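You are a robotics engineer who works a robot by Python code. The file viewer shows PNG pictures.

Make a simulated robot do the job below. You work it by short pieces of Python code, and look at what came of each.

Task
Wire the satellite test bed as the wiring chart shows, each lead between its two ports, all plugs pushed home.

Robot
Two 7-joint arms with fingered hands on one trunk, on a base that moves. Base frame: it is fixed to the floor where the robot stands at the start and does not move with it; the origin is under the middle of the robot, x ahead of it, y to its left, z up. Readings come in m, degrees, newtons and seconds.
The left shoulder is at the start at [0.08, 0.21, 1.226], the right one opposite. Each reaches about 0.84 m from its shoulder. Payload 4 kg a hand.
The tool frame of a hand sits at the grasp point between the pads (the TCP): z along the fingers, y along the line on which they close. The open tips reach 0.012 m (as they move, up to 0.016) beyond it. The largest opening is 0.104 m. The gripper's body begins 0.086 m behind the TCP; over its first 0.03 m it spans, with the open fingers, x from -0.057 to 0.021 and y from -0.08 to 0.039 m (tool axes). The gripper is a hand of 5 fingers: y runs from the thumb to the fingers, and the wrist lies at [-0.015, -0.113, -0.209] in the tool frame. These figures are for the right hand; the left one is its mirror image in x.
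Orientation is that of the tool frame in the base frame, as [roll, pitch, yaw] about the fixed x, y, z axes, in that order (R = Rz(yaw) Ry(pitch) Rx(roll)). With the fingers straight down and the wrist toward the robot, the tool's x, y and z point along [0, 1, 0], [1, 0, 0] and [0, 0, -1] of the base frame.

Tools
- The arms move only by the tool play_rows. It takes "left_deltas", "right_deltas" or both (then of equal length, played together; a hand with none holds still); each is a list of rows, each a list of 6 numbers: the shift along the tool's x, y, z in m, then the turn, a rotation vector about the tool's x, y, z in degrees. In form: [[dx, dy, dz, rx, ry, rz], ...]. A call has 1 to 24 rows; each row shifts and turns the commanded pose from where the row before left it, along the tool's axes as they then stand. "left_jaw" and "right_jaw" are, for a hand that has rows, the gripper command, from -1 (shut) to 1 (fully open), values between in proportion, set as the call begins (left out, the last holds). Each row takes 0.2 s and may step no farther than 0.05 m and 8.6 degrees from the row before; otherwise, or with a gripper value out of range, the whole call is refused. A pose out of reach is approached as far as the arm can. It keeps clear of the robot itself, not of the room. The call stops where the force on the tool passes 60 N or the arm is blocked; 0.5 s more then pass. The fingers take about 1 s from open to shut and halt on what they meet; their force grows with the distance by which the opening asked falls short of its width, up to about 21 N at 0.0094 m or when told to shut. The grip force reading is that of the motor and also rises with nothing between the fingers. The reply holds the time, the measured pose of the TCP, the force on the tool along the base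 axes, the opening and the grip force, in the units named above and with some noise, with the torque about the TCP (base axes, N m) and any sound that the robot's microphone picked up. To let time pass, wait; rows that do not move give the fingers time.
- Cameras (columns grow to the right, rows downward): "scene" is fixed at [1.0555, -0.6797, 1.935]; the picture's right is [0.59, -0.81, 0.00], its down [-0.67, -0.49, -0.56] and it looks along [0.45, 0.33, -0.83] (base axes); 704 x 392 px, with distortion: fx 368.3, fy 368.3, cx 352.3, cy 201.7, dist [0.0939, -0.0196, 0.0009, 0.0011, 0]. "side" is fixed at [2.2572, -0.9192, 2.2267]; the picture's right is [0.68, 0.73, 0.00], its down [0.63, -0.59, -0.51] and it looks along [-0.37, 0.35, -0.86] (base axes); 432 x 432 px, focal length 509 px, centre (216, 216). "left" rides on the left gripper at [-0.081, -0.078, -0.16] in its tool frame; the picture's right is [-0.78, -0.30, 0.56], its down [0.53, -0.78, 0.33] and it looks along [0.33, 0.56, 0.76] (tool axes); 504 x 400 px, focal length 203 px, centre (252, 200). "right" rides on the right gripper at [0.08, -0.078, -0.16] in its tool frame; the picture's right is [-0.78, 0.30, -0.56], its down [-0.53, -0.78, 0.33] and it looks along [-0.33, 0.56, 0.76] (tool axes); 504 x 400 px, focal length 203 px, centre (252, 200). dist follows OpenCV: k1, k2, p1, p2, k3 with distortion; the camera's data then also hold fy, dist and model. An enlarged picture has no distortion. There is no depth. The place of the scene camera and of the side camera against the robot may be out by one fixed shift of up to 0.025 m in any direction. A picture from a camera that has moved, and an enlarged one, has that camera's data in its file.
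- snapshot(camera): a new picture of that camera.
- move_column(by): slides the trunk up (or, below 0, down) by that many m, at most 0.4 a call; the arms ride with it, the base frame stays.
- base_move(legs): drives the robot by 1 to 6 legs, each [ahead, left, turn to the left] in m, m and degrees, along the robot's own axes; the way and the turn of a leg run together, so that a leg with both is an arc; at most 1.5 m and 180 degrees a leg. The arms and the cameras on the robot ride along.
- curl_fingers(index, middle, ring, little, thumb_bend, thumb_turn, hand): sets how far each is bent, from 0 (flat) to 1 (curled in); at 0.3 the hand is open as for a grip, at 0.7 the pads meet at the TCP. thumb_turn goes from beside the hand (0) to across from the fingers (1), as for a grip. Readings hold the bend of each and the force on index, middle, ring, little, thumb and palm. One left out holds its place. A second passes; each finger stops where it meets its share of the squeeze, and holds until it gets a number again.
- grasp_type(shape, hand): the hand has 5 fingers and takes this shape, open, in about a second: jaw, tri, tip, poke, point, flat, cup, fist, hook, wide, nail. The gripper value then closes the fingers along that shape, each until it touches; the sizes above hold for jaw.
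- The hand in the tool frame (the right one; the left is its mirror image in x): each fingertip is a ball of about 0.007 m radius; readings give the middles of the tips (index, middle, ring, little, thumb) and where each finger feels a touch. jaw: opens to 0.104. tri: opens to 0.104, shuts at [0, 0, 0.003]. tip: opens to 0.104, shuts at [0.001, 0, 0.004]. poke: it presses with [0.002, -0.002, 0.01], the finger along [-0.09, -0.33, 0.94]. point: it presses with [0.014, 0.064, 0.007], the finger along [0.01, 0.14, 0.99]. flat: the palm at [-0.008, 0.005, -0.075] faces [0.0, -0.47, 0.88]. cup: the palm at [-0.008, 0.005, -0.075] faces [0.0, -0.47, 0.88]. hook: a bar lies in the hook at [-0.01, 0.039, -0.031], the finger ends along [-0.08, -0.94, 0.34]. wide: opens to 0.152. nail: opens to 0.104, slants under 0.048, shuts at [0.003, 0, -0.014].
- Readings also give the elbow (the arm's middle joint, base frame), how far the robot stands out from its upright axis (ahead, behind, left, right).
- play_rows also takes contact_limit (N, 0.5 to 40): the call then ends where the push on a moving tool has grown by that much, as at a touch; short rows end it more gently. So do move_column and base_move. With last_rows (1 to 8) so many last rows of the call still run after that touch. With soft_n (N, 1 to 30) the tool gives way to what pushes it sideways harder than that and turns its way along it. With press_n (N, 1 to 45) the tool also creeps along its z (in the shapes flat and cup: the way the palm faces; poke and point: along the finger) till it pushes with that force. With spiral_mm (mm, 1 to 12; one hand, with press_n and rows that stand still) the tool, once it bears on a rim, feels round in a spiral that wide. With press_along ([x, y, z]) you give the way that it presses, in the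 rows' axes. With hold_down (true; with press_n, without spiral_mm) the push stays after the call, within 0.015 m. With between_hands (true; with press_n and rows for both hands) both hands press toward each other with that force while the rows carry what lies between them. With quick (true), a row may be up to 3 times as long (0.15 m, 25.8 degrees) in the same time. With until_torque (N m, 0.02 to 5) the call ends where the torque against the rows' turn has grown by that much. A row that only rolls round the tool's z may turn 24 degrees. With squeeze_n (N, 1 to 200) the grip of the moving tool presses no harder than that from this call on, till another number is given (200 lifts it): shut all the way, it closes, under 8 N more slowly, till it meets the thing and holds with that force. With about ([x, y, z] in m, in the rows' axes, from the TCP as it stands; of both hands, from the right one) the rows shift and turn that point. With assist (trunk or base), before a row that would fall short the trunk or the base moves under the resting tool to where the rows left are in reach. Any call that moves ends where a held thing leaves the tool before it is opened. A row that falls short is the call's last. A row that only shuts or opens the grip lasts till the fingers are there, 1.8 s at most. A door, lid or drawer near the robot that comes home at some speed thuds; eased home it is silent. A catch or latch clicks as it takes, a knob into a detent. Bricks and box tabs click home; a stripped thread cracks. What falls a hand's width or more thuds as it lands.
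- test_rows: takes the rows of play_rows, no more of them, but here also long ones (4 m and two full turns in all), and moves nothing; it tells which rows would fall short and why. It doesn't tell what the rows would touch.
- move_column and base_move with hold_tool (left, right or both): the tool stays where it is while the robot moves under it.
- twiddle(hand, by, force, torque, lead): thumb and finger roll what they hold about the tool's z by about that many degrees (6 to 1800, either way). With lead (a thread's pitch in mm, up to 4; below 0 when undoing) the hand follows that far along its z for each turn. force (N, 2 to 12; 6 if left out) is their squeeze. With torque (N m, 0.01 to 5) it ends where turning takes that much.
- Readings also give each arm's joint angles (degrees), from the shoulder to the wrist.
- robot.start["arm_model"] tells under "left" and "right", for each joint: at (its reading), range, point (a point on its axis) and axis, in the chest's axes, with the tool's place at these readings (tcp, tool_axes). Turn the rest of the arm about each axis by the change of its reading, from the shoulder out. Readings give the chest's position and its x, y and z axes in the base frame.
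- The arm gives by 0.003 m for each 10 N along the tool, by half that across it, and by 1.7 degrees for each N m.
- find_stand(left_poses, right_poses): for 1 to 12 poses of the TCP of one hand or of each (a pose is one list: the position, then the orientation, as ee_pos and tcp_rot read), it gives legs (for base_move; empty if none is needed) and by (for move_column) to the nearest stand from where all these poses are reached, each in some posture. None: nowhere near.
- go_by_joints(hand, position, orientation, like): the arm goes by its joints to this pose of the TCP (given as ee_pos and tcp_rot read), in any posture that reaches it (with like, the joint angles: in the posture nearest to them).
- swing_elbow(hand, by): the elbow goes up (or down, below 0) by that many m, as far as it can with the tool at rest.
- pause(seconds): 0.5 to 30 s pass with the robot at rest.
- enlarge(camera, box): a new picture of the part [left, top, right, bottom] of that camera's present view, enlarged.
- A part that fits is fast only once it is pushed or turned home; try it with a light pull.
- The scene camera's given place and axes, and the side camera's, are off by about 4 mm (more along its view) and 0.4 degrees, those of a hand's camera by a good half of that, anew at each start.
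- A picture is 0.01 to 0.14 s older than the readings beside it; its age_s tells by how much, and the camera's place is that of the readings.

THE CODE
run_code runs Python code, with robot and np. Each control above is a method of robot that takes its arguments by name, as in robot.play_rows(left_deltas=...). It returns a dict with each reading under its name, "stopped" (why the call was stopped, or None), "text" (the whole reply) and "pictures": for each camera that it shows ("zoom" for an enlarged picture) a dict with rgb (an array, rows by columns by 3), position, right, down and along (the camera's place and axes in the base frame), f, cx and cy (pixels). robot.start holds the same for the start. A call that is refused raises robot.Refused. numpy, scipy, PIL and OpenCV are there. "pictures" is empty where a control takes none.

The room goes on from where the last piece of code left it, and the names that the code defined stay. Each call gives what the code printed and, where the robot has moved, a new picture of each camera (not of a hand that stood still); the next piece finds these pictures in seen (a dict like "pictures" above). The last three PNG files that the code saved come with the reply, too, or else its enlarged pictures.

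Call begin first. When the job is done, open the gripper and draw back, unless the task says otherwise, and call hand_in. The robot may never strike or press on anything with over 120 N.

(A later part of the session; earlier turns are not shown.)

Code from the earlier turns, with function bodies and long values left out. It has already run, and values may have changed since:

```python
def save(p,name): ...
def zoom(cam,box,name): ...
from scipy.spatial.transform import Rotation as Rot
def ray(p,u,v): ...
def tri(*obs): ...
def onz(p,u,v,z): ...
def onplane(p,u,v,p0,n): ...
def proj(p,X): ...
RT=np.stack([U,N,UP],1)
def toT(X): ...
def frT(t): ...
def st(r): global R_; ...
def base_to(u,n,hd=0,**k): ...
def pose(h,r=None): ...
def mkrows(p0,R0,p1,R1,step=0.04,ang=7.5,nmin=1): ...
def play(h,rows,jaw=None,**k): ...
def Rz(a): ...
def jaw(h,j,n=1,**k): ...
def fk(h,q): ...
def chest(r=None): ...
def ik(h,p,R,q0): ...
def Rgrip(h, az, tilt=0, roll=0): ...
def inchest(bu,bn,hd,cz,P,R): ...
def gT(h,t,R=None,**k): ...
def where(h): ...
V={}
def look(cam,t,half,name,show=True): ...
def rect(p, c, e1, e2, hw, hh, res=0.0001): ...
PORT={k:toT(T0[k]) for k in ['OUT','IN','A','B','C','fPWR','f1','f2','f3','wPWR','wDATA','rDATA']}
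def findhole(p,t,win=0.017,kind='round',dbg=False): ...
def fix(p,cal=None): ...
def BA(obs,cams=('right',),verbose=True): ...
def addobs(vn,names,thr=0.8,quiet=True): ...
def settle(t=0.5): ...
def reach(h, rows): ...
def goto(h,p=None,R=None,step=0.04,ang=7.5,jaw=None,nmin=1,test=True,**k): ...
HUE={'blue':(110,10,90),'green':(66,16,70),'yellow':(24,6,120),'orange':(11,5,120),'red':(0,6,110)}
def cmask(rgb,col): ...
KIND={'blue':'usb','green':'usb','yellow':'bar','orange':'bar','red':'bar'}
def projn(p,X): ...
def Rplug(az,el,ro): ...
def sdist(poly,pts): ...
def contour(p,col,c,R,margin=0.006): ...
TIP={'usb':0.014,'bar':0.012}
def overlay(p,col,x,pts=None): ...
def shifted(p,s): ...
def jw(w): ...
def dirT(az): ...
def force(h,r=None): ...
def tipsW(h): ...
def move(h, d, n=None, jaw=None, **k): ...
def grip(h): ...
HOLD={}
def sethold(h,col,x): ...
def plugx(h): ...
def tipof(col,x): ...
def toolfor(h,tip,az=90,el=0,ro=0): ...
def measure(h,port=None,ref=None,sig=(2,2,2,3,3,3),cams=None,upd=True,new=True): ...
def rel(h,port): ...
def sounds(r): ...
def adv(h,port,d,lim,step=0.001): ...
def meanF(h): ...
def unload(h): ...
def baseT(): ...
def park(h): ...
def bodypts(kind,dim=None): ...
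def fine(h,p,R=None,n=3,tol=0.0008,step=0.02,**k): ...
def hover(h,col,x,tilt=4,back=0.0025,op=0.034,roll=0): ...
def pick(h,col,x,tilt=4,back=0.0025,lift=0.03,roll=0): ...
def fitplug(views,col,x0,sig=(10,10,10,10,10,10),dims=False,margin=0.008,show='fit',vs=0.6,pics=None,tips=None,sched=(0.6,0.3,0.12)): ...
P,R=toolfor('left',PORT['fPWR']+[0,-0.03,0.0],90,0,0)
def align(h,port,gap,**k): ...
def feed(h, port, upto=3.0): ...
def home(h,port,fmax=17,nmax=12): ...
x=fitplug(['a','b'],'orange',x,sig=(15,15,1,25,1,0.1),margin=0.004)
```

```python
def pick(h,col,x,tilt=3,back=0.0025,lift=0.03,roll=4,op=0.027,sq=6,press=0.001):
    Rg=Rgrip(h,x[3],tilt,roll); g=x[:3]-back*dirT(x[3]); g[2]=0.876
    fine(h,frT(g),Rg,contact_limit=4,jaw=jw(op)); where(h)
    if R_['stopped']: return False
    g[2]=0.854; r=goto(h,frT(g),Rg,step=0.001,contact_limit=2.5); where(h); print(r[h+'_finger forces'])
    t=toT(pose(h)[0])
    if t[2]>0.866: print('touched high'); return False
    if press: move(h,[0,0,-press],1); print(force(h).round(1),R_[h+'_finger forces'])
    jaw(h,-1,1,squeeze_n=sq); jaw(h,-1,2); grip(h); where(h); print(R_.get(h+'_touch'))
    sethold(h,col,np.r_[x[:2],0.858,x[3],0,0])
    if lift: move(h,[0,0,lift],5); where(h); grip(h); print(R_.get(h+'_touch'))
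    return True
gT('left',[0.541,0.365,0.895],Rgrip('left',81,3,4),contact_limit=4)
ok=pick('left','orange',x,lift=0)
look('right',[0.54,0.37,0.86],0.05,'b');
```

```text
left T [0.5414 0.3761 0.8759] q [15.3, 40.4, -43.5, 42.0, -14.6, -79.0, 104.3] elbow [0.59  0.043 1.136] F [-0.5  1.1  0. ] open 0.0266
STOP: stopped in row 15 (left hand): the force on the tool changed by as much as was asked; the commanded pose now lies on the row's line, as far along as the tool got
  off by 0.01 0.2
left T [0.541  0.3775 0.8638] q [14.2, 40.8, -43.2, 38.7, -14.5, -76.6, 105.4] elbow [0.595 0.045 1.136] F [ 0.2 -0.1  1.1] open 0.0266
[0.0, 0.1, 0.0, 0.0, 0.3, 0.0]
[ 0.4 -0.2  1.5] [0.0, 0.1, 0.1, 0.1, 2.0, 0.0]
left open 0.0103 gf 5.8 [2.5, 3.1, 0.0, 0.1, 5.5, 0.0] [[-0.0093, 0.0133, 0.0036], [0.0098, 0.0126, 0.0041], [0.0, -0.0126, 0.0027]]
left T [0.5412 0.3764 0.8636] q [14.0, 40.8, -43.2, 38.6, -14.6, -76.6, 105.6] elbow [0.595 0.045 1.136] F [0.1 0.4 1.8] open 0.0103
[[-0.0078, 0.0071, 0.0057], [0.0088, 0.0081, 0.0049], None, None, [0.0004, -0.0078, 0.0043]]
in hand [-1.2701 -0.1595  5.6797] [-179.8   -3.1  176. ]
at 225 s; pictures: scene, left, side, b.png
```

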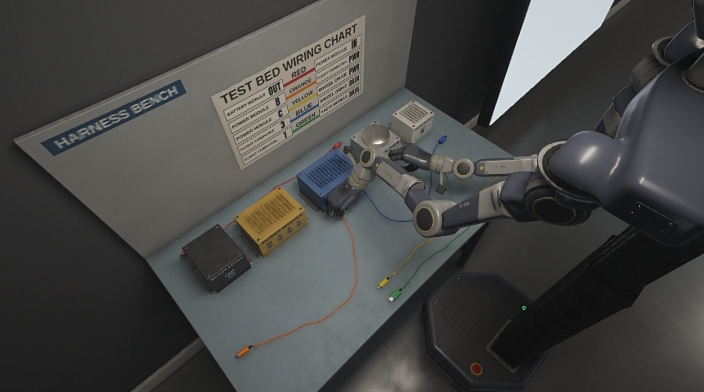

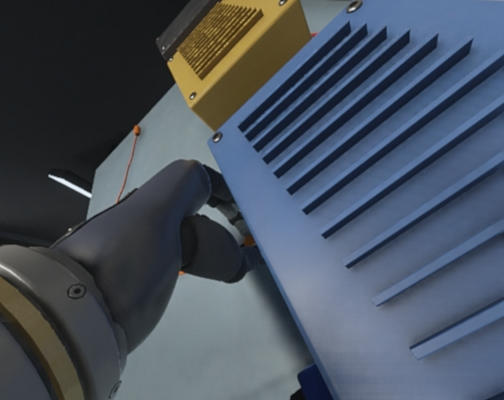

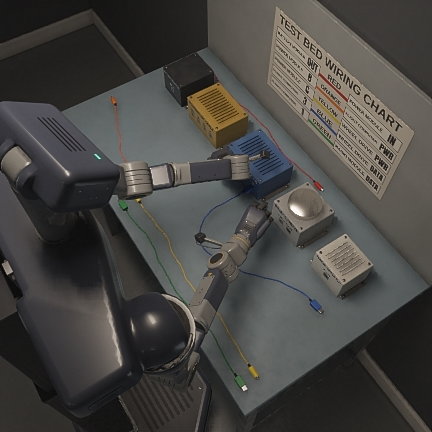

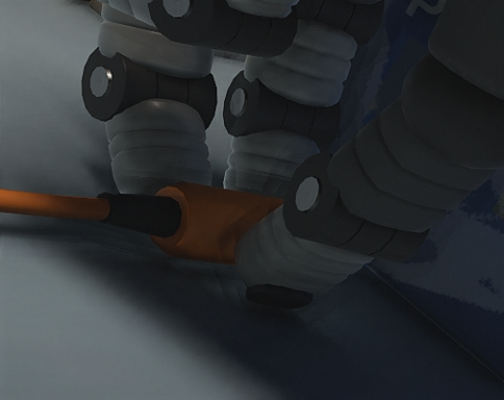

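```python
def seat(h):
    tp=np.array(R_[h+'_fingertips']); tc=R_.get(h+'_touch'); 
    if not tc: print('no touch'); return
    o=[]
    for j in(0,1,4):
        if tc[j] is not None: d=np.array(tc[j])-tp[j]; o.append(round(float(np.degrees(np.arctan2(d[2],abs(d[1])))),0))
        else: o.append(None)
    print('  contact angles',o,'touch z',[None if tc[j] is None else tc[j][2] for j in(0,1,4)],'open',R_[h+'_opening'],'ff',[R_[h+'_finger forces'][j] for j in(0,1,4)],'z',round(toT(pose(h)[0])[2],4),'F',force(h).round(1)); return o
move('left',[-0.005,-0.04,0.003],5); seat('left')
t=toT(pose('left')[0]); gT('left',[t[0],t[1],0.8635],Rgrip('left',85,2,0),step=0.002); seat('left')
jaw('left',jw(0.024),1)
for k in range(6):
    move('left',[0,0,-0.001],1); F=meanF('left'); print(toT(pose('left')[0]),F.round(1),R_['left_finger forces'],np.array(R_['left_fingertips'])[[0,1,4]].tolist())
    if F[2]>7: break
jaw('left',-1,1,squeeze_n=8); jaw('left',-1,2); seat('left')
look('right',[0.535,0.335,0.86],0.05,'b');look('left',[0.535,0.335,0.86],0.04,'a');
```

```text
contact angles [9.0, 23.0, 10.0] touch z [0.0051, 0.0065, 0.0041] open 0.0089 ff [2.6, 1.8, 4.2] z 0.8672 F [-0.2 -0.5  0.3]
  contact angles [17.0, 17.0, 21.0] touch z [0.0056, 0.0058, 0.0053] open 0.0086 ff [4.1, 3.4, 5.1] z 0.8664 F [-2.5  0.   5.1]
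[0.5343 0.336  0.8619] [0. 0. 1.] [0.0, 0.2, 0.0, 0.0, 1.9, 0.0] [[-0.009, 0.019, 0.0037], [0.0088, 0.0195, 0.0027], [0.0001, -0.0195, 0.0033]]
[0.5346 0.336  0.862 ] [-1.2 -0.1  2.9] [0.1, 2.7, 0.0, 0.1, 0.1, 0.0] [[-0.009, 0.019, 0.0037], [0.0083, 0.0189, 0.0039], [0.0001, -0.0195, 0.0033]]
[0.5346 0.3355 0.8617] [-0.  -1.1  6.6] [0.0, 1.3, 0.0, 0.1, 5.7, 0.0] [[-0.009, 0.019, 0.0037], [0.0087, 0.0196, 0.0041], [0.0006, -0.0187, 0.0028]]
[0.5343 0.3356 0.8614] [-0.2 -0.   5.5] [0.1, 3.0, 0.0, 0.1, 3.5, 0.0] [[-0.009, 0.019, 0.0037], [0.0087, 0.0196, 0.0041], [0.0002, -0.0203, 0.0036]]
[0.534  0.3358 0.8617] [0.3 0.4 8.1] [0.0, 5.3, 0.0, 0.0, 3.0, 0.0] [[-0.009, 0.019, 0.0037], [0.0087, 0.0196, 0.0041], [-0.0003, -0.0215, 0.0023]]
  contact angles [20.0, 22.0, 77.0] touch z [0.0053, 0.0064, 0.0083] open 0.0058 ff [4.9, 6.1, 16.4] z 0.8632 F [ 2.7 -0.1  9.4]
at 237 s; pictures: scene, left, side, b.png, a.png
```

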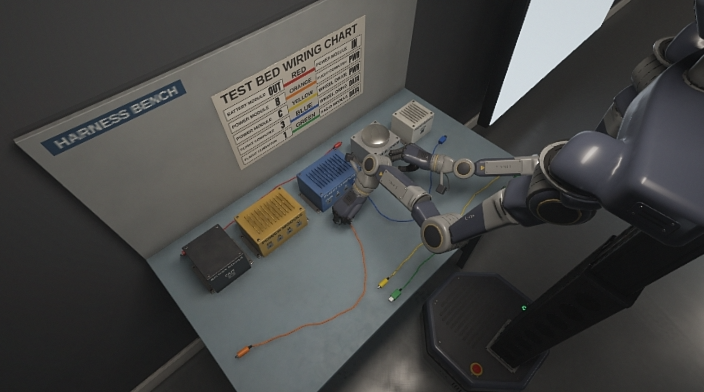

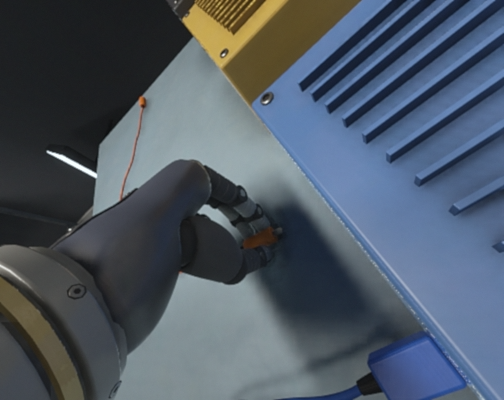

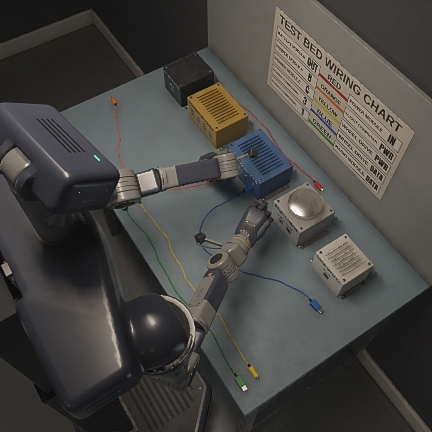

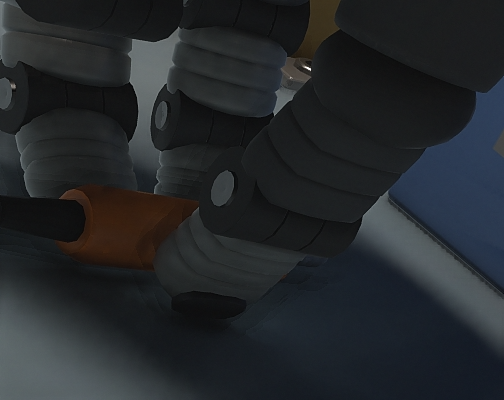

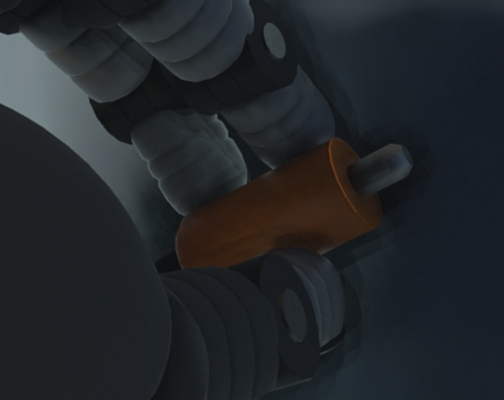

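```python
move('left',[0,0,0.003],1); print(meanF('left'))
jaw('left',jw(0.022),1); F=meanF('left'); print(F,toT(pose('left')[0]))
jaw('left',-1,1,squeeze_n=5); jaw('left',-1,2); seat('left')
move('left',[0,0,0.010],3); seat('left')
ims=[]
box=[235,210,295,262]
for k in range(4):
    ims.append(robot.enlarge(camera='left',box=box)['pictures']['zoom']['rgb'])
    move('left',[0,0,0.005],6);move('left',[0,0,-0.005],6); settle(2); seat('left')
ims.append(robot.enlarge(camera='left',box=box)['pictures']['zoom']['rgb'])
def br(im,g=0.6): return (255*(im/255.)**g).astype(np.uint8)
save(br(np.hstack([ims[0],ims[2],ims[4]])),'a.png')
```

```text
[0.1611 0.2325 4.3   ]
[-0.5547 -0.3039 -0.2   ] [0.5351 0.3372 0.8623]
  contact angles [-13.0, -12.0, 4.0] touch z [0.0032, 0.0039, 0.0036] open 0.0094 ff [3.2, 2.1, 5.5] z 0.8622 F [-0.9 -0.3  0.1]
  contact angles [-5.0, -15.0, 3.0] touch z [0.0041, 0.0037, 0.0035] open 0.0094 ff [3.3, 2.2, 5.3] z 0.8695 F [ 0.2 -0.8  0.8]
  contact angles [4.0, -8.0, 6.0] touch z [0.0049, 0.0041, 0.0038] open 0.0094 ff [3.3, 2.1, 5.4] z 0.8697 F [-0.  -0.5 -1.3]
  contact angles [-10.0, -20.0, 10.0] touch z [0.0035, 0.0035, 0.0043] open 0.0094 ff [3.3, 2.1, 5.4] z 0.8699 F [ 0.1  0.2 -0.2]
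  contact angles [-10.0, -13.0, 7.0] touch z [0.0036, 0.0038, 0.004] open 0.0094 ff [3.3, 2.1, 5.4] z 0.8723 F [-0.3 -0.2 -0.1]
  contact angles [-4.0, -7.0, 7.0] touch z [0.0042, 0.0042, 0.0041] open 0.0094 ff [3.3, 2.1, 5.4] z 0.8711 F [ 0.3 -0.4 -0.4]
at 263 s; pictures: scene, left, side, a.png
```

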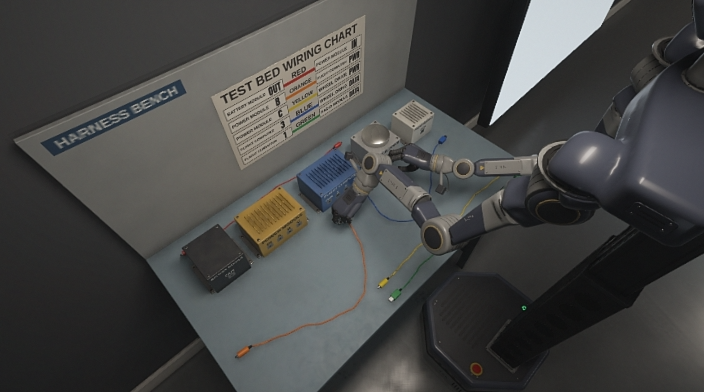

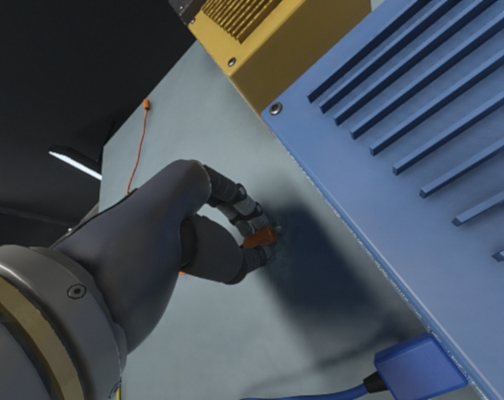

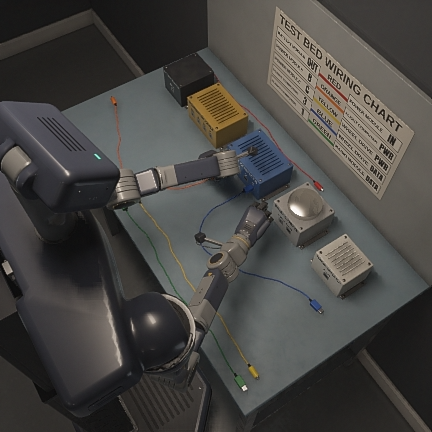

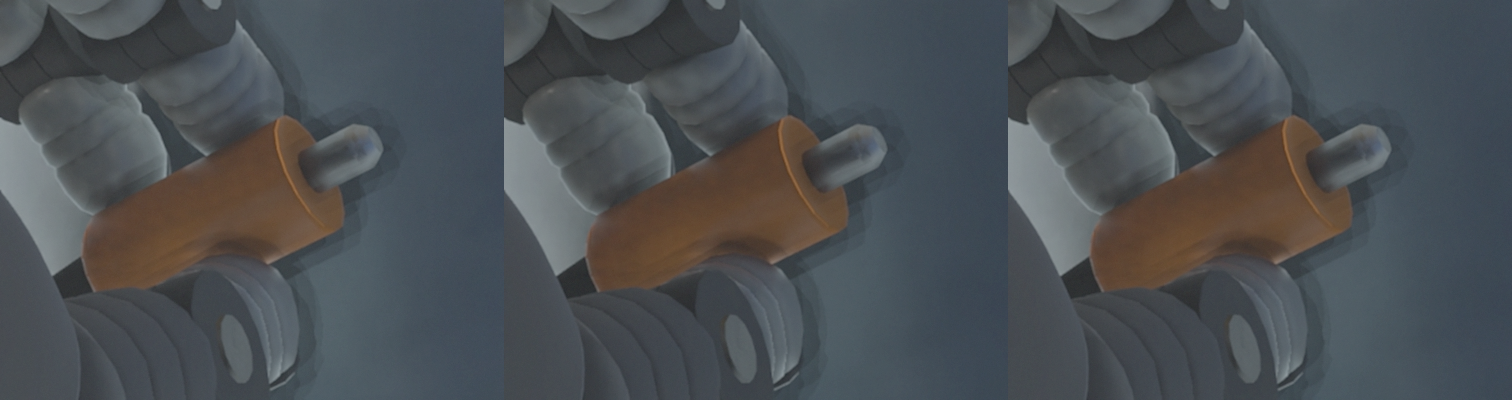

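```python
t=toT(pose('left')[0]); sethold('left','orange',np.r_[t[0],t[1]+0.002,t[2]-0.004,86,0,0])
measure('left',cams=['left'],sig=(2,2,1.0,6,4,0.5))
align('left','fPWR',0.028); seat('left')
x=measure('left','fPWR',sig=(3,3,3,6,6,0.5))
align('left','fPWR',0.022); seat('left')
x=measure('left','fPWR',sig=(2,2,2,3,3,0.5))
```

```text
in hand [-1.8648  0.2067  4.0596] [ 178.7   -1.8 -179.7]
fit orange [0.537  0.3375 0.8669] [81.7  0.9 -0. ] sd [0.77 0.79 0.76 0.97 2.19 0.5 ] inl [0.39] vs [-0.2 -0.3]
in hand [-2.1188 -1.9727  4.2818] [-177.    -0.9 -179.8]
aligned [  0.1 -28.    1.3] [90.   0.3  0.2]
  contact angles [-6.0, -9.0, 10.0] touch z [0.0039, 0.004, 0.0044] open 0.0094 ff [3.3, 2.1, 5.4] z 0.8956 F [ 0.9 -0.   0.3]
hole fPWR seen by right 0.88 [-0.  -0.  -0.9]
fit orange [0.5324 0.3485 0.8909] [90.7 -0.   0.1] sd [0.55 0.41 0.35 0.79 0.66 0.5 ] inl [0.26, 0.58] vs [-1.2  0.7 -0.   0. ]
in hand [ 0.3906 -0.9823  4.6912] [-177.7   -1.2 -179.8]
tip - port (mm) [ -1.1 -30.6   0.7]
aligned [ -0.5 -22.3   0.3] [90.3 -0.1  0.1]
  contact angles [-3.0, -10.0, 8.0] touch z [0.0042, 0.004, 0.0041] open 0.0094 ff [3.3, 2.1, 5.4] z 0.8952 F [ 0.6 -0.1 -0.4]
hole fPWR seen by right 0.9 [-0.  -0.  -0.9]
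fit orange [0.5332 0.3557 0.891 ] [91.7 -0.7  0.1] sd [0.56 0.44 0.36 0.83 0.67 0.5 ] inl [0.16, 0.57] vs [-0.8  0.9 -0.  -0. ]
in hand [ 1.46   -1.3223  4.2108] [-179.2   -1.8 -179.8]
tip - port (mm) [ -0.7 -23.4   0.5]
at 266 s; pictures: scene, left, side, fit.png
```

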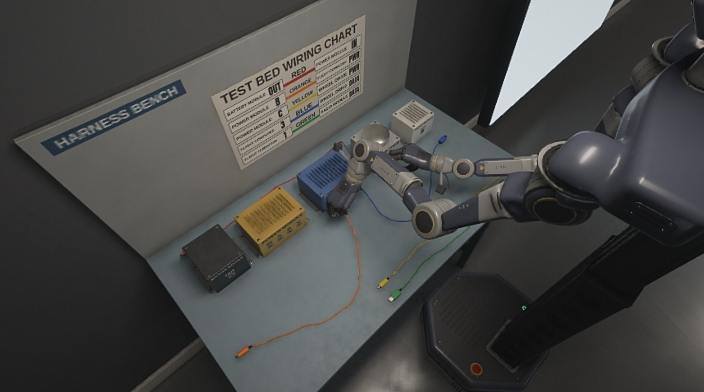

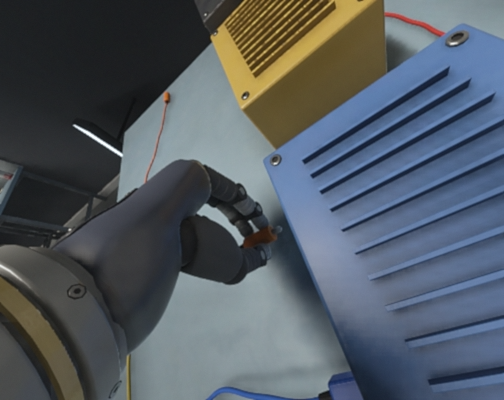

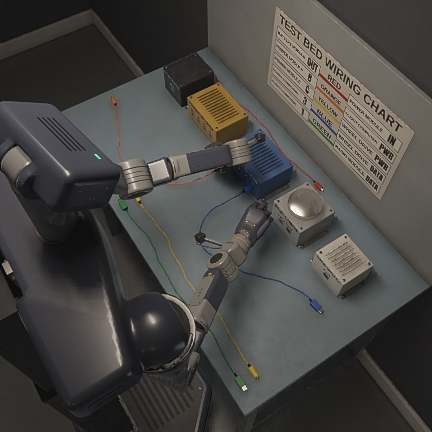

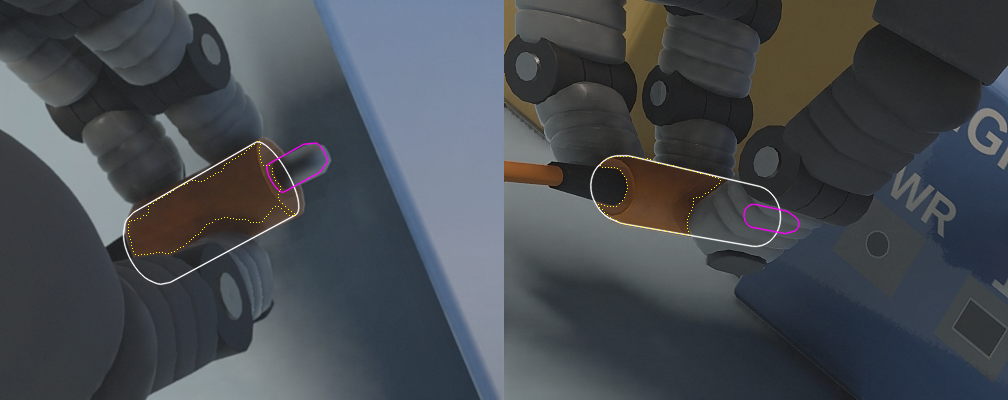

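```python
col,c,Rp=HOLD['left']; HOLD['left']=(col,np.array([-0.0003,-0.0015,0.0043]),Rot.from_euler('ZYX',[-178,-1.3,-179.8],degrees=True).as_matrix())
jaw('left',-1,2,squeeze_n=9); seat('left')
align('left','fPWR',0.010)
ok=feed('left','fPWR',5); print(ok); seat('left')
look('right',plugx('left')[:3],0.05,'b');look('left',plugx('left')[:3],0.04,'a');
```

```text
contact angles [2.0, 10.0, 0.0] touch z [0.0047, 0.0043, 0.0032] open 0.0103 ff [5.6, 3.8, 9.2] z 0.895 F [-0.  -0.5 -0.4]
aligned [ -0.9 -10.2   0.8] [90.3 -0.   0.2]
 feed [ 1.3 -7.4 -0.9] F [ 0.2 -0.5  0. ] []
 feed [ 1.1 -3.8  0.2] F [ 0.5 -0.2 -0.9] []
 feed [-0.6 -1.1  0.2] F [-0.2 -1.   0.3] []
 feed [0.5 1.1 0.3] F [ 0.4 -0.8  0.5] []
 feed [-1.6  3.5 -0.5] F [-0.1 -4.   1.2] []
 feed [-1.5  3.9 -0.1] F [ 0.6 -4.4  1.7] []
 feed [-0.3  5.7 -1.2] F [-0.2 -6.4  1. ] []
False
  contact angles [-6.0, -14.0, 17.0] touch z [0.0037, 0.0037, 0.0048] open 0.0093 ff [5.4, 3.9, 9.8] z 0.8934 F [-0.2 -6.4  1. ]
at 275 s; pictures: scene, left, side, b.png, a.png
```

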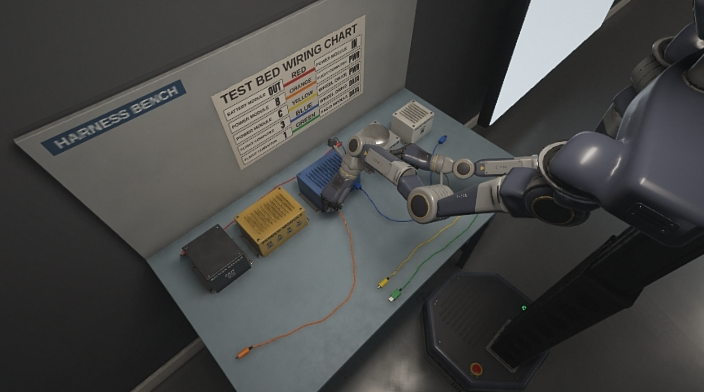

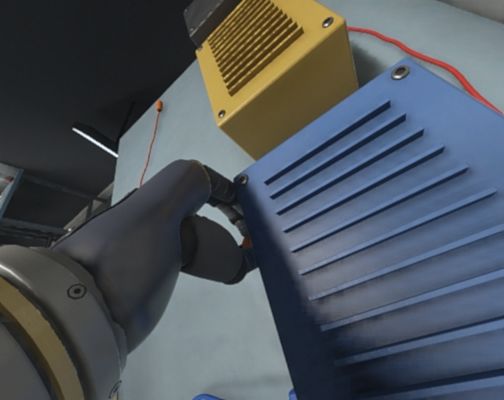

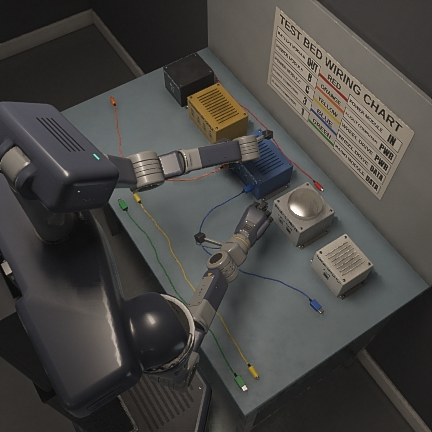

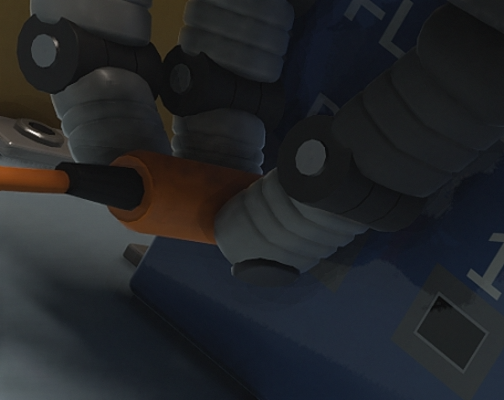

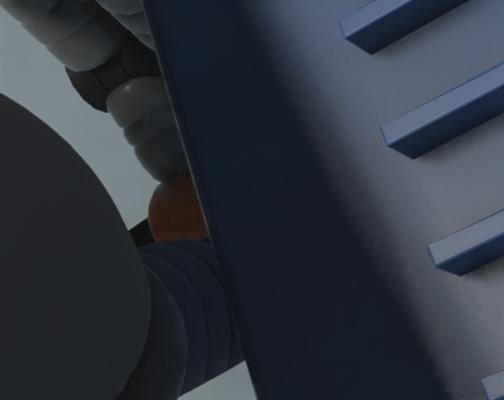

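```python
x=measure('left','fPWR','f1',upd=False,sig=(1.5,4,2,3,3,0.5))
print(force('left'))
```

```text
hole f1 seen by right 0.76 [ 0.9 -0.   0.6]
fit orange [0.5323 0.3821 0.889 ] [89.6  1.4  0.5] sd [0.58 0.45 0.37 2.41 1.25 0.5 ] inl [0.14, 0.57] vs [-2.   0.2 -0.   0.1]
tip - port (mm) [-0.7  3.  -0.6]
[-0.1548 -6.4309  1.    ]
at 275 s; pictures: fit.png
```

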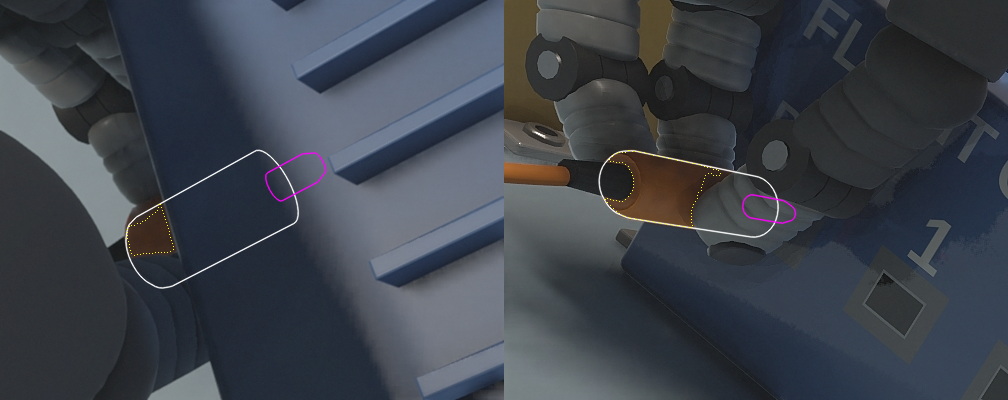

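```python
jaw('left',-1,2,squeeze_n=200); seat('left')
ok=home('left','fPWR'); print(ok); seat('left')
x=measure('left','fPWR','f1',upd=False,sig=(1.5,4,2,3,3,0.5))
```

```text
contact angles [0.0, -4.0, 12.0] touch z [0.0042, 0.0043, 0.0043] open 0.0092 ff [9.5, 8.3, 18.4] z 0.8935 F [-0.4 -6.3  2. ]
 home [ 0.1  5.9 -0.5] F [ 0.1 -7.   0.2] [] 0.0082
 home [ 0.5  6.5 -0.3] F [ 0.5 -8.3  0.9] [] 0.0082
 home [-0.5  7.3 -1.3] F [  1.  -12.7   2.8] [] 0.0081
 home [-0.3  9.3 -0.1] F [  1.6 -13.9   1.5] [] 0.0074
 home [-1.3 10.4 -1.4] F [  0.5 -15.8   3.6] [] 0.0075
 home [-0.7 10.6 -0.6] F [  2.3 -18.9   3. ] [] 0.0079
False
  contact angles [9.0, 19.0, 22.0] touch z [0.0044, 0.0044, 0.0043] open 0.0079 ff [17.5, 9.7, 20.2] z 0.8941 F [  2.3 -18.9   3. ]
hole f1 seen by right 0.79 [ 1.5 -0.  -0.6]
fit orange [0.5317 0.3843 0.8885] [90.2  1.2  0.5] sd [0.62 0.53 0.39 2.47 1.3  0.5 ] inl [0.4, 0.54] vs [-1.4  0.5  0.   0. ]
tip - port (mm) [-1.5  5.2 -1.2]
at 280 s; pictures: scene, left, side, fit.png
```

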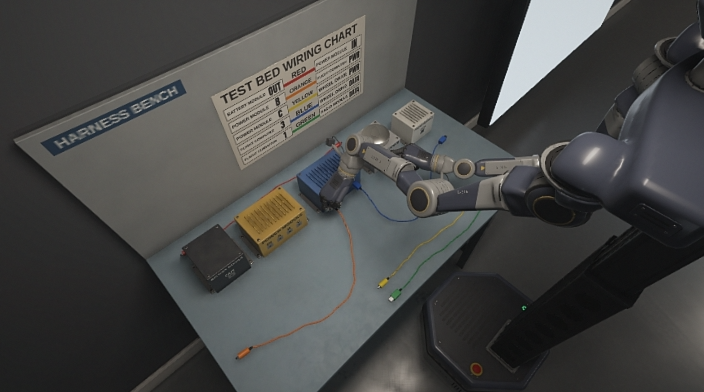

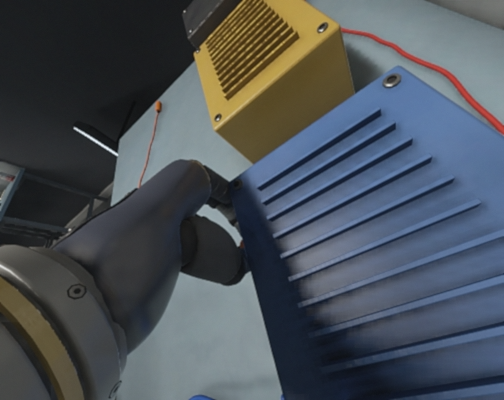

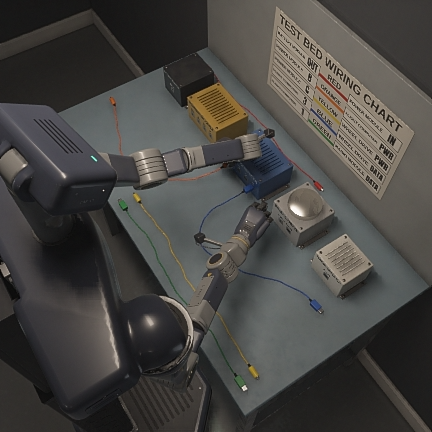

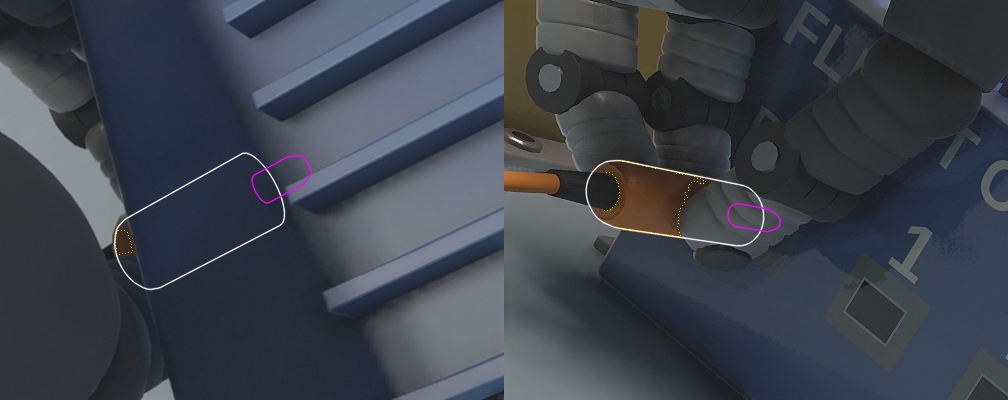

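```python
unload('left')
jaw('left',jw(0.024),2); grip('left')
move('left',[0,-0.004,0.02],4,contact_limit=5); move('left',[0,-0.03,0.02],3); where('left')
st(robot.grasp_type(shape='tip',hand='left')); jaw('left',jw(0.022),3); grip('left')
gT('left',[0.533,0.335,0.93],Rgrip('left',90,25,0))
look('left',PORT['fPWR']+[0,-0.02,0],0.045,'a'); look('right',PORT['fPWR']+[0,-0.02,0],0.05,'b')
def seen_in(col,port,views,ref=None,depth=0.006,sig=(2,4,2,4,4,0.5)):
    kind=KIND[col]; pics=[fix(V[v]) for v in views]; vs=[0.8]*(2*len(pics))
    if ref:
        for j,p in enumerate(pics):
            uv,sc,tt=findhole(p,PORT[ref],win=0.006,kind='round' if ref in('OUT','IN','A','B','C','fPWR','wPWR') else 'usb'); print('hole',ref,round(float(sc),2),((tt-PORT[ref])*1000).round(1))
            if 0.72<sc<0.999: q=dict(p); q['position']=q['position']+RT@(PORT[ref]-tt); pics[j]=q; vs[2*j]=vs[2*j+1]=0.25
    x=fitplug(None,col,np.r_[PORT[port]+[0,depth-TIP[kind]-0.015,0],90,0,0],sig=sig,pics=pics,vs=np.array(vs),margin=0.005,sched=(1.5,0.6,0.3,0.12))
    print('tip - port',((tipof(col,x)-PORT[port])*1000).round(1)); return x
xo=seen_in('orange','fPWR',['a','b'],'f1')
```

```text
F [  1.4 -18.5   1.4] [0.5312 0.3894 0.8941]
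F [  1.5 -12.8   0.8] [0.5311 0.389  0.8943]
F [ 1.7 -7.1  2.4] [0.5305 0.3889 0.895 ]
F [ 1.3 -2.4 -0.4] [0.531  0.3889 0.8948]
left open 0.0245 gf 0.1 [1.7, 0.0, 0.0, 0.0, 0.0, 0.0] [[-0.009, 0.0211, 0.0038], [0.0096, 0.0185, 0.0041], [-0.0002, -0.0208, 0.0032]]
left T [0.5295 0.3539 0.935 ] q [18.5, 41.3, -38.2, 53.1, -12.4, -94.7, 101.9] elbow [0.584 0.04  1.136] F [-0.5  0.3  0.3] open 0.0232
left open 0.0192 gf 0.0 [0.0, 0.1, 0.0, 0.0, 0.0, 0.0] [[-0.0016, 0.0164, 0.0036], [0.0086, -0.0036, -0.0473], [-0.0009, -0.0173, 0.0031]]
hole f1 0.43 [-4.  -0.   3.7]
hole f1 0.94 [-0.4 -0.  -0.2]
fit orange [0.5348 0.382  0.8911] [87.2  1.7  0. ] sd [0.39 0.37 0.27 0.24 0.25 0.5 ] inl [0.98, 0.73] vs [-2.   3.9 -0.  -0.3]
tip - port [2.9 2.9 1.7]
at 293 s; pictures: scene, left, side, a.png, b.png, fit.png
```

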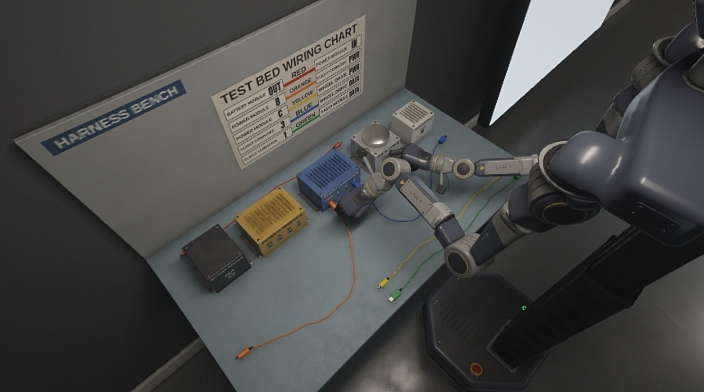

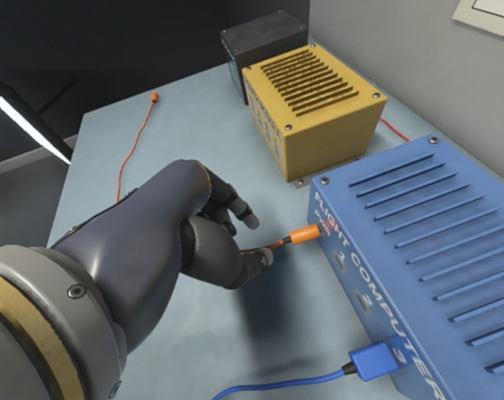

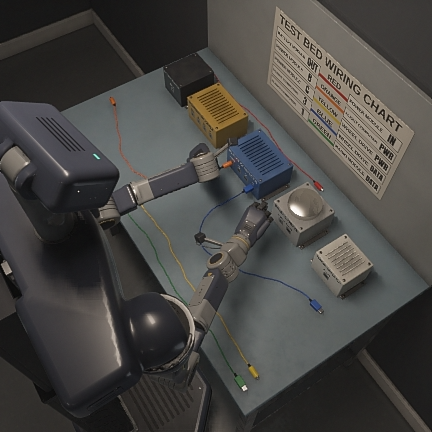

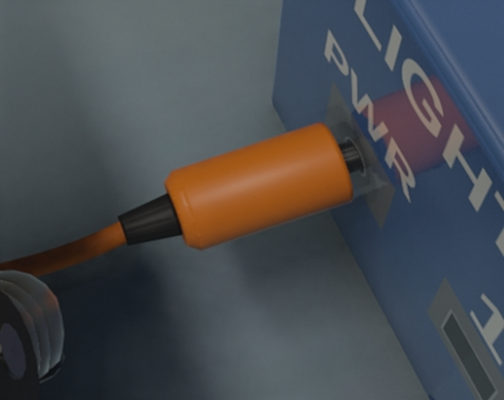

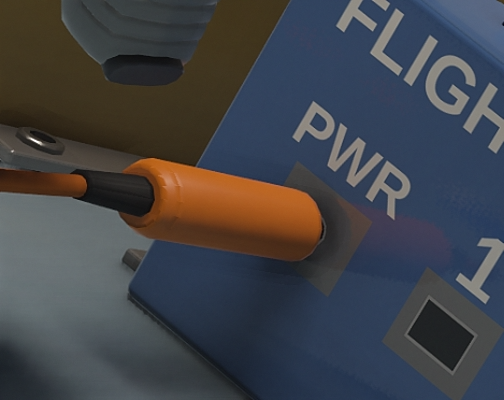

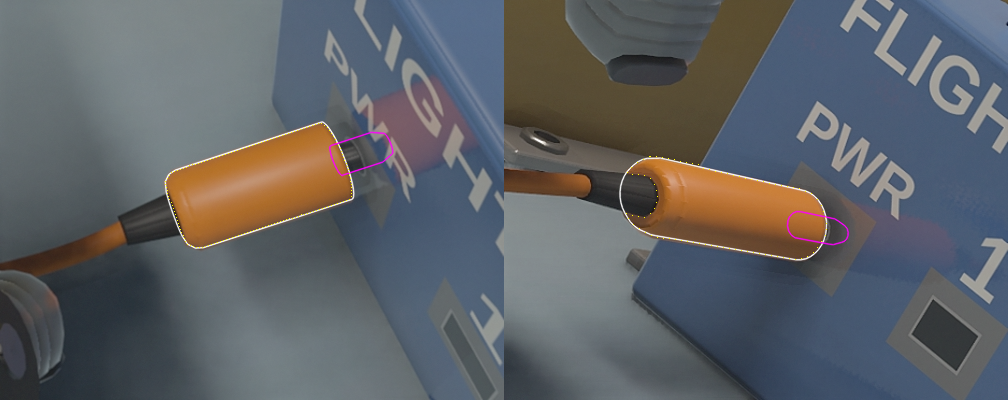

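```python
xl=fitplug(['a'],'orange',np.r_[xo[:2],0.8895,88,0,0],sig=(8,8,0.5,5,2,0.5),vs=0.1,margin=0.008,sched=(3,1.5,0.6,0.3,0.12))
xl2=fitplug(['a'],'orange',xl,sig=(8,8,8,5,2,0.5),vs=0.1,margin=0.004,show=None)
Rg=Rgrip('left',90,25,0); ball=xl[:3]-0.0245*dirT(xl[3]); ball[2]=0.8890
P=frT(ball)-0.0035*Rg[:,2]
fine('left',P+np.array([0,0,0.02]),Rg); fine('left',P,Rg,contact_limit=3); where('left')
look('left',ball,0.045,'a'); look('right',ball,0.05,'b');
```

```text
fit orange [0.5317 0.3855 0.8908] [88.5 -1.4 -0. ] sd [0.16 0.14 0.36 0.49 1.27 0.5 ] inl [0.96] vs [0. 0.]
fit orange [0.5323 0.3851 0.8926] [88.4 -1.2 -0. ] sd [0.24 0.19 0.63 0.55 1.45 0.5 ] inl [0.92] vs [0. 0.]
left T [0.5295 0.3601 0.8923] q [28.2, 25.3, -43.7, 63.7, -25.7, -71.9, 118.1] elbow [ 0.587 -0.038  1.094] F [ 0.3 -0.1  1.4] open 0.0191
at 298 s; pictures: scene, left, side, fit.png, a.png, b.png
```

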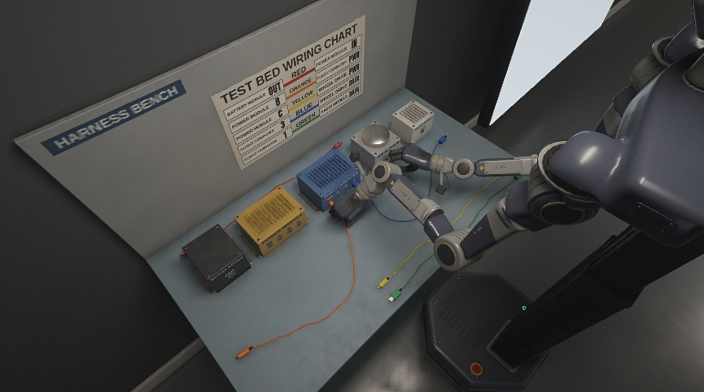

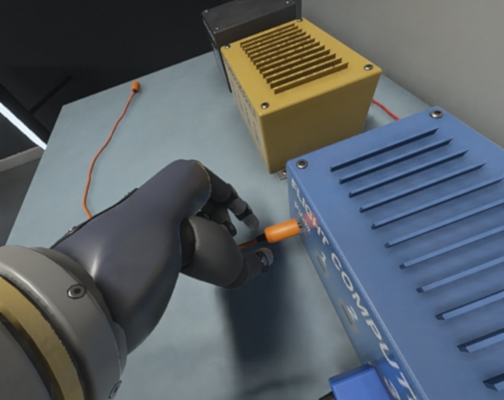

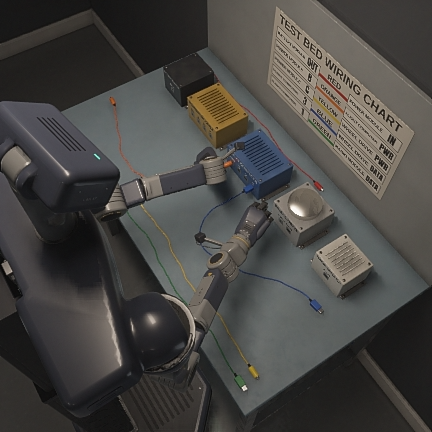

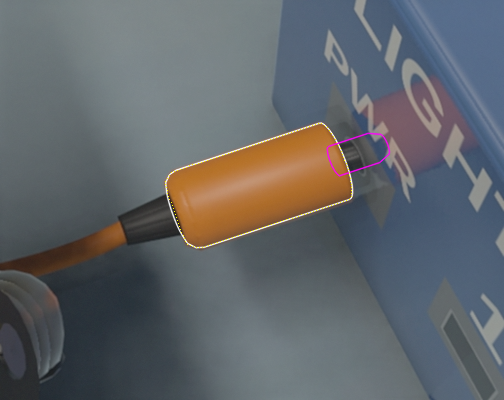

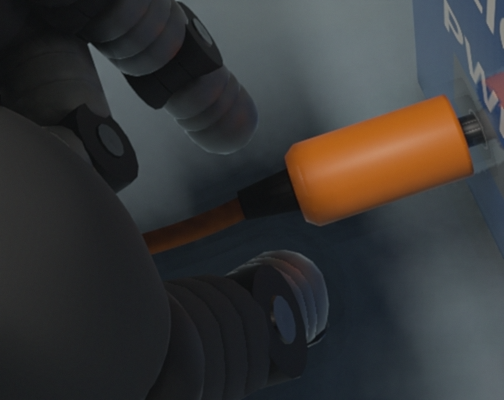

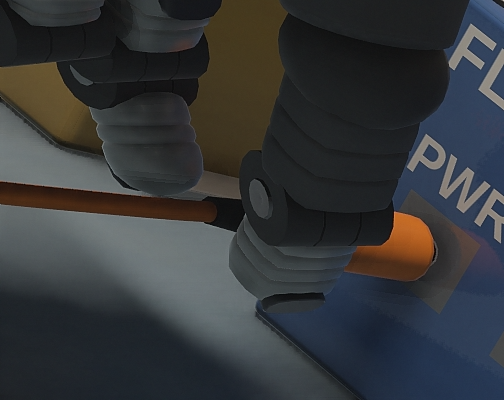

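```python
jaw('left',-1,1,squeeze_n=6); jaw('left',-1,1); grip('left'); print(R_.get('left_touch'),force('left'))
jaw('left',-1,2,squeeze_n=14); grip('left')
def shove(h,fmax=28,nmax=14,nstop=0.375):
    for k in range(nmax):
        F=force(h); lat=np.where(abs(F)>3,F,0)*0.0001
        r=move(h,[lat[0],0.002,lat[2]],2); F=force(h); s=sounds(r); t=toT(pose(h)[0])
        print(' shove',t,'F',F.round(1),s,r[h+'_opening'])
        if s: return True
        if F[1]<-fmax or r['stopped'] or t[1]>nstop: return False
print(shove('left',nstop=0.373))
look('left',ball,0.045,'a'); look('right',ball+[0,0.01,0],0.05,'b');
```

```text
left open 0.0 gf 5.8 [7.6, 0.0, 0.0, 0.1, 7.7, 0.1] [[-0.0009, 0.0064, 0.0054], [0.0093, -0.0028, -0.0579], [0.001, -0.0091, 0.0037]]
[[-0.0013, 0.0018, 0.0057], None, None, None, [0.0002, -0.0048, 0.0056]] [ 0.3396 -0.7515  0.8   ]
left open 0.0 gf 13.6 [14.1, 0.1, 0.0, 0.0, 13.2, 0.0] [[-0.0014, 0.0044, 0.0053], [0.009, -0.0022, -0.058], [0.0012, -0.0094, 0.0031]]
 shove [0.53   0.3597 0.8919] F [-1.1 -1.8  0.9] [] 0.0
 shove [0.5293 0.3607 0.8922] F [-0.7 -5.   2.7] [] 0.0
 shove [0.5292 0.3631 0.8914] F [ 0.1 -7.9  2.7] [] 0.0
 shove [0.5295 0.3631 0.8921] F [-0.3 -9.2  2.8] [] 0.0
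 shove [0.5297 0.3639 0.8927] F [ -0.2 -12.3   3.8] [] 0.0
 shove [0.5296 0.365  0.8917] F [ -0.6 -13.1   3.2] [] 0.0
 shove [0.5287 0.3651 0.8909] F [ -1.2 -17.4   2.4] [] 0.0
 shove [0.5282 0.3654 0.8907] F [ -1.5 -19.9   2.3] [] 0.0
 shove [0.528  0.3668 0.8907] F [ -1.2 -20.8   3.1] [] 0.0
 shove [0.5277 0.3672 0.8908] F [ -1.5 -23.8   2.1] [] 0.0
 shove [0.528  0.3678 0.891 ] F [ -2.5 -25.1   2.8] [] 0.0
 shove [0.5278 0.3689 0.8934] F [ -1.2 -26.2   3.3] [] 0.0
 shove [0.5278 0.3768 0.8945] F [ -2.9 -18.6   5.6] [] 0.0
False
at 308 s; pictures: scene, left, side, a.png, b.png
```

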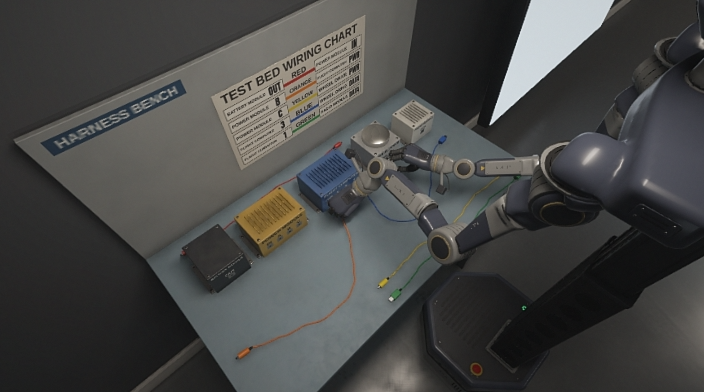

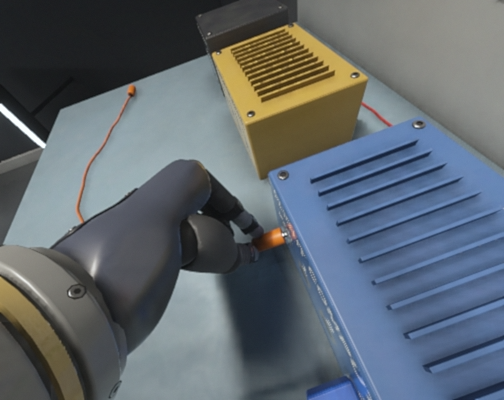

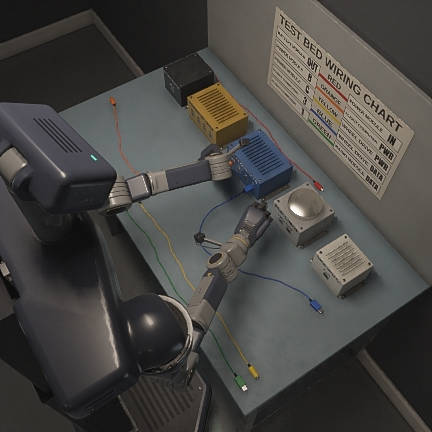

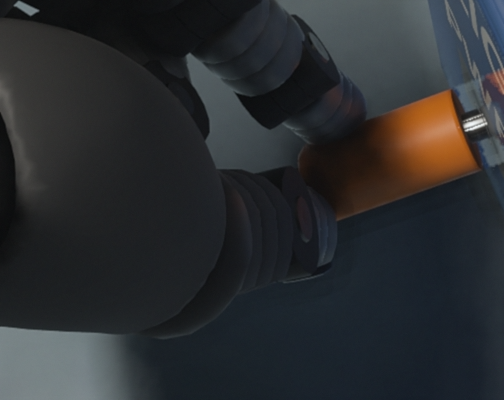

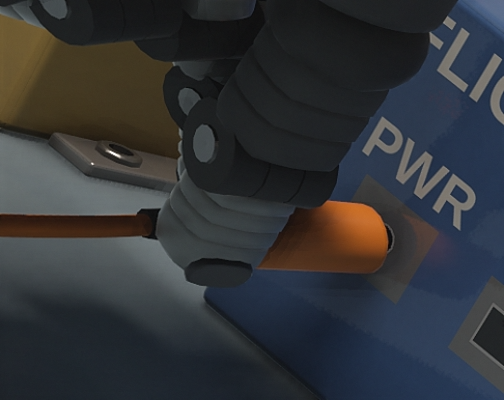

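```python
unload('left'); grip('left')
jaw('left',jw(0.024),2); grip('left')
move('left',[0,-0.004,0.02],4,contact_limit=5); move('left',[0,-0.01,0.01],3); where('left')
look('left',PORT['fPWR']+[0,-0.015,0],0.03,'a'); look('right',PORT['fPWR']+[0,-0.015,0],0.05,'b')
xl=fitplug(['a'],'orange',np.r_[0.532,0.385,0.8905,88,0,0],sig=(8,8,0.5,5,3,0.5),vs=0.1,margin=0.008,sched=(3,1.5,0.6,0.3,0.12),show='f1')
xo=seen_in('orange','fPWR',['a','b'],'f1')
```

```text
F [ -2.2 -18.6   6. ] [0.5277 0.3768 0.8945]
F [ -2.5 -12.1   4.4] [0.528  0.3754 0.8936]
F [-3.3 -8.1  4.4] [0.5276 0.3741 0.895 ]
F [-3.5 -3.5  4.4] [0.5281 0.3726 0.8955]
F [-2.7 -3.1  4.2] [0.5283 0.3724 0.8955]
F [-2.9 -2.5  4.3] [0.529  0.3727 0.8957]
left open 0.0 gf 4.4 [11.4, 0.0, 0.0, 0.0, 9.8, 0.0] [[-0.0009, 0.0065, 0.0056], [0.0092, -0.0025, -0.0536], [0.0089, -0.0114, 0.0041]]
left open 0.0263 gf 0.1 [0.0, 0.0, 0.0, 0.1, 0.2, 0.0] [[0.0001, 0.0195, 0.0036], [0.0092, -0.0044, -0.0466], [-0.0003, -0.0204, 0.0029]]
left T [0.5296 0.3587 0.923 ] q [28.8, 24.6, -42.2, 70.2, -25.8, -75.9, 113.9] elbow [ 0.591 -0.037  1.095] F [-0.4  0.4 -0.4] open 0.0262
fit orange [0.5327 0.3861 0.8907] [89.8  0.7 -0. ] sd [0.17 0.17 0.39 0.65 1.74 0.5 ] inl [0.84] vs [0. 0.]
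hole f1 0.33 [ 1.3 -0.   6.5]
hole f1 0.94 [ 1.3 -0.   0.1]
fit orange [0.5342 0.3837 0.8897] [88.6  4.3  0.1] sd [0.4  0.39 0.28 0.31 0.27 0.5 ] inl [0.89, 0.83] vs [-1.9  2.6  0.  -0.2]
tip - port [1.7 4.6 1.4]
at 318 s; pictures: scene, left, side, b.png, f1.png, fit.png
```

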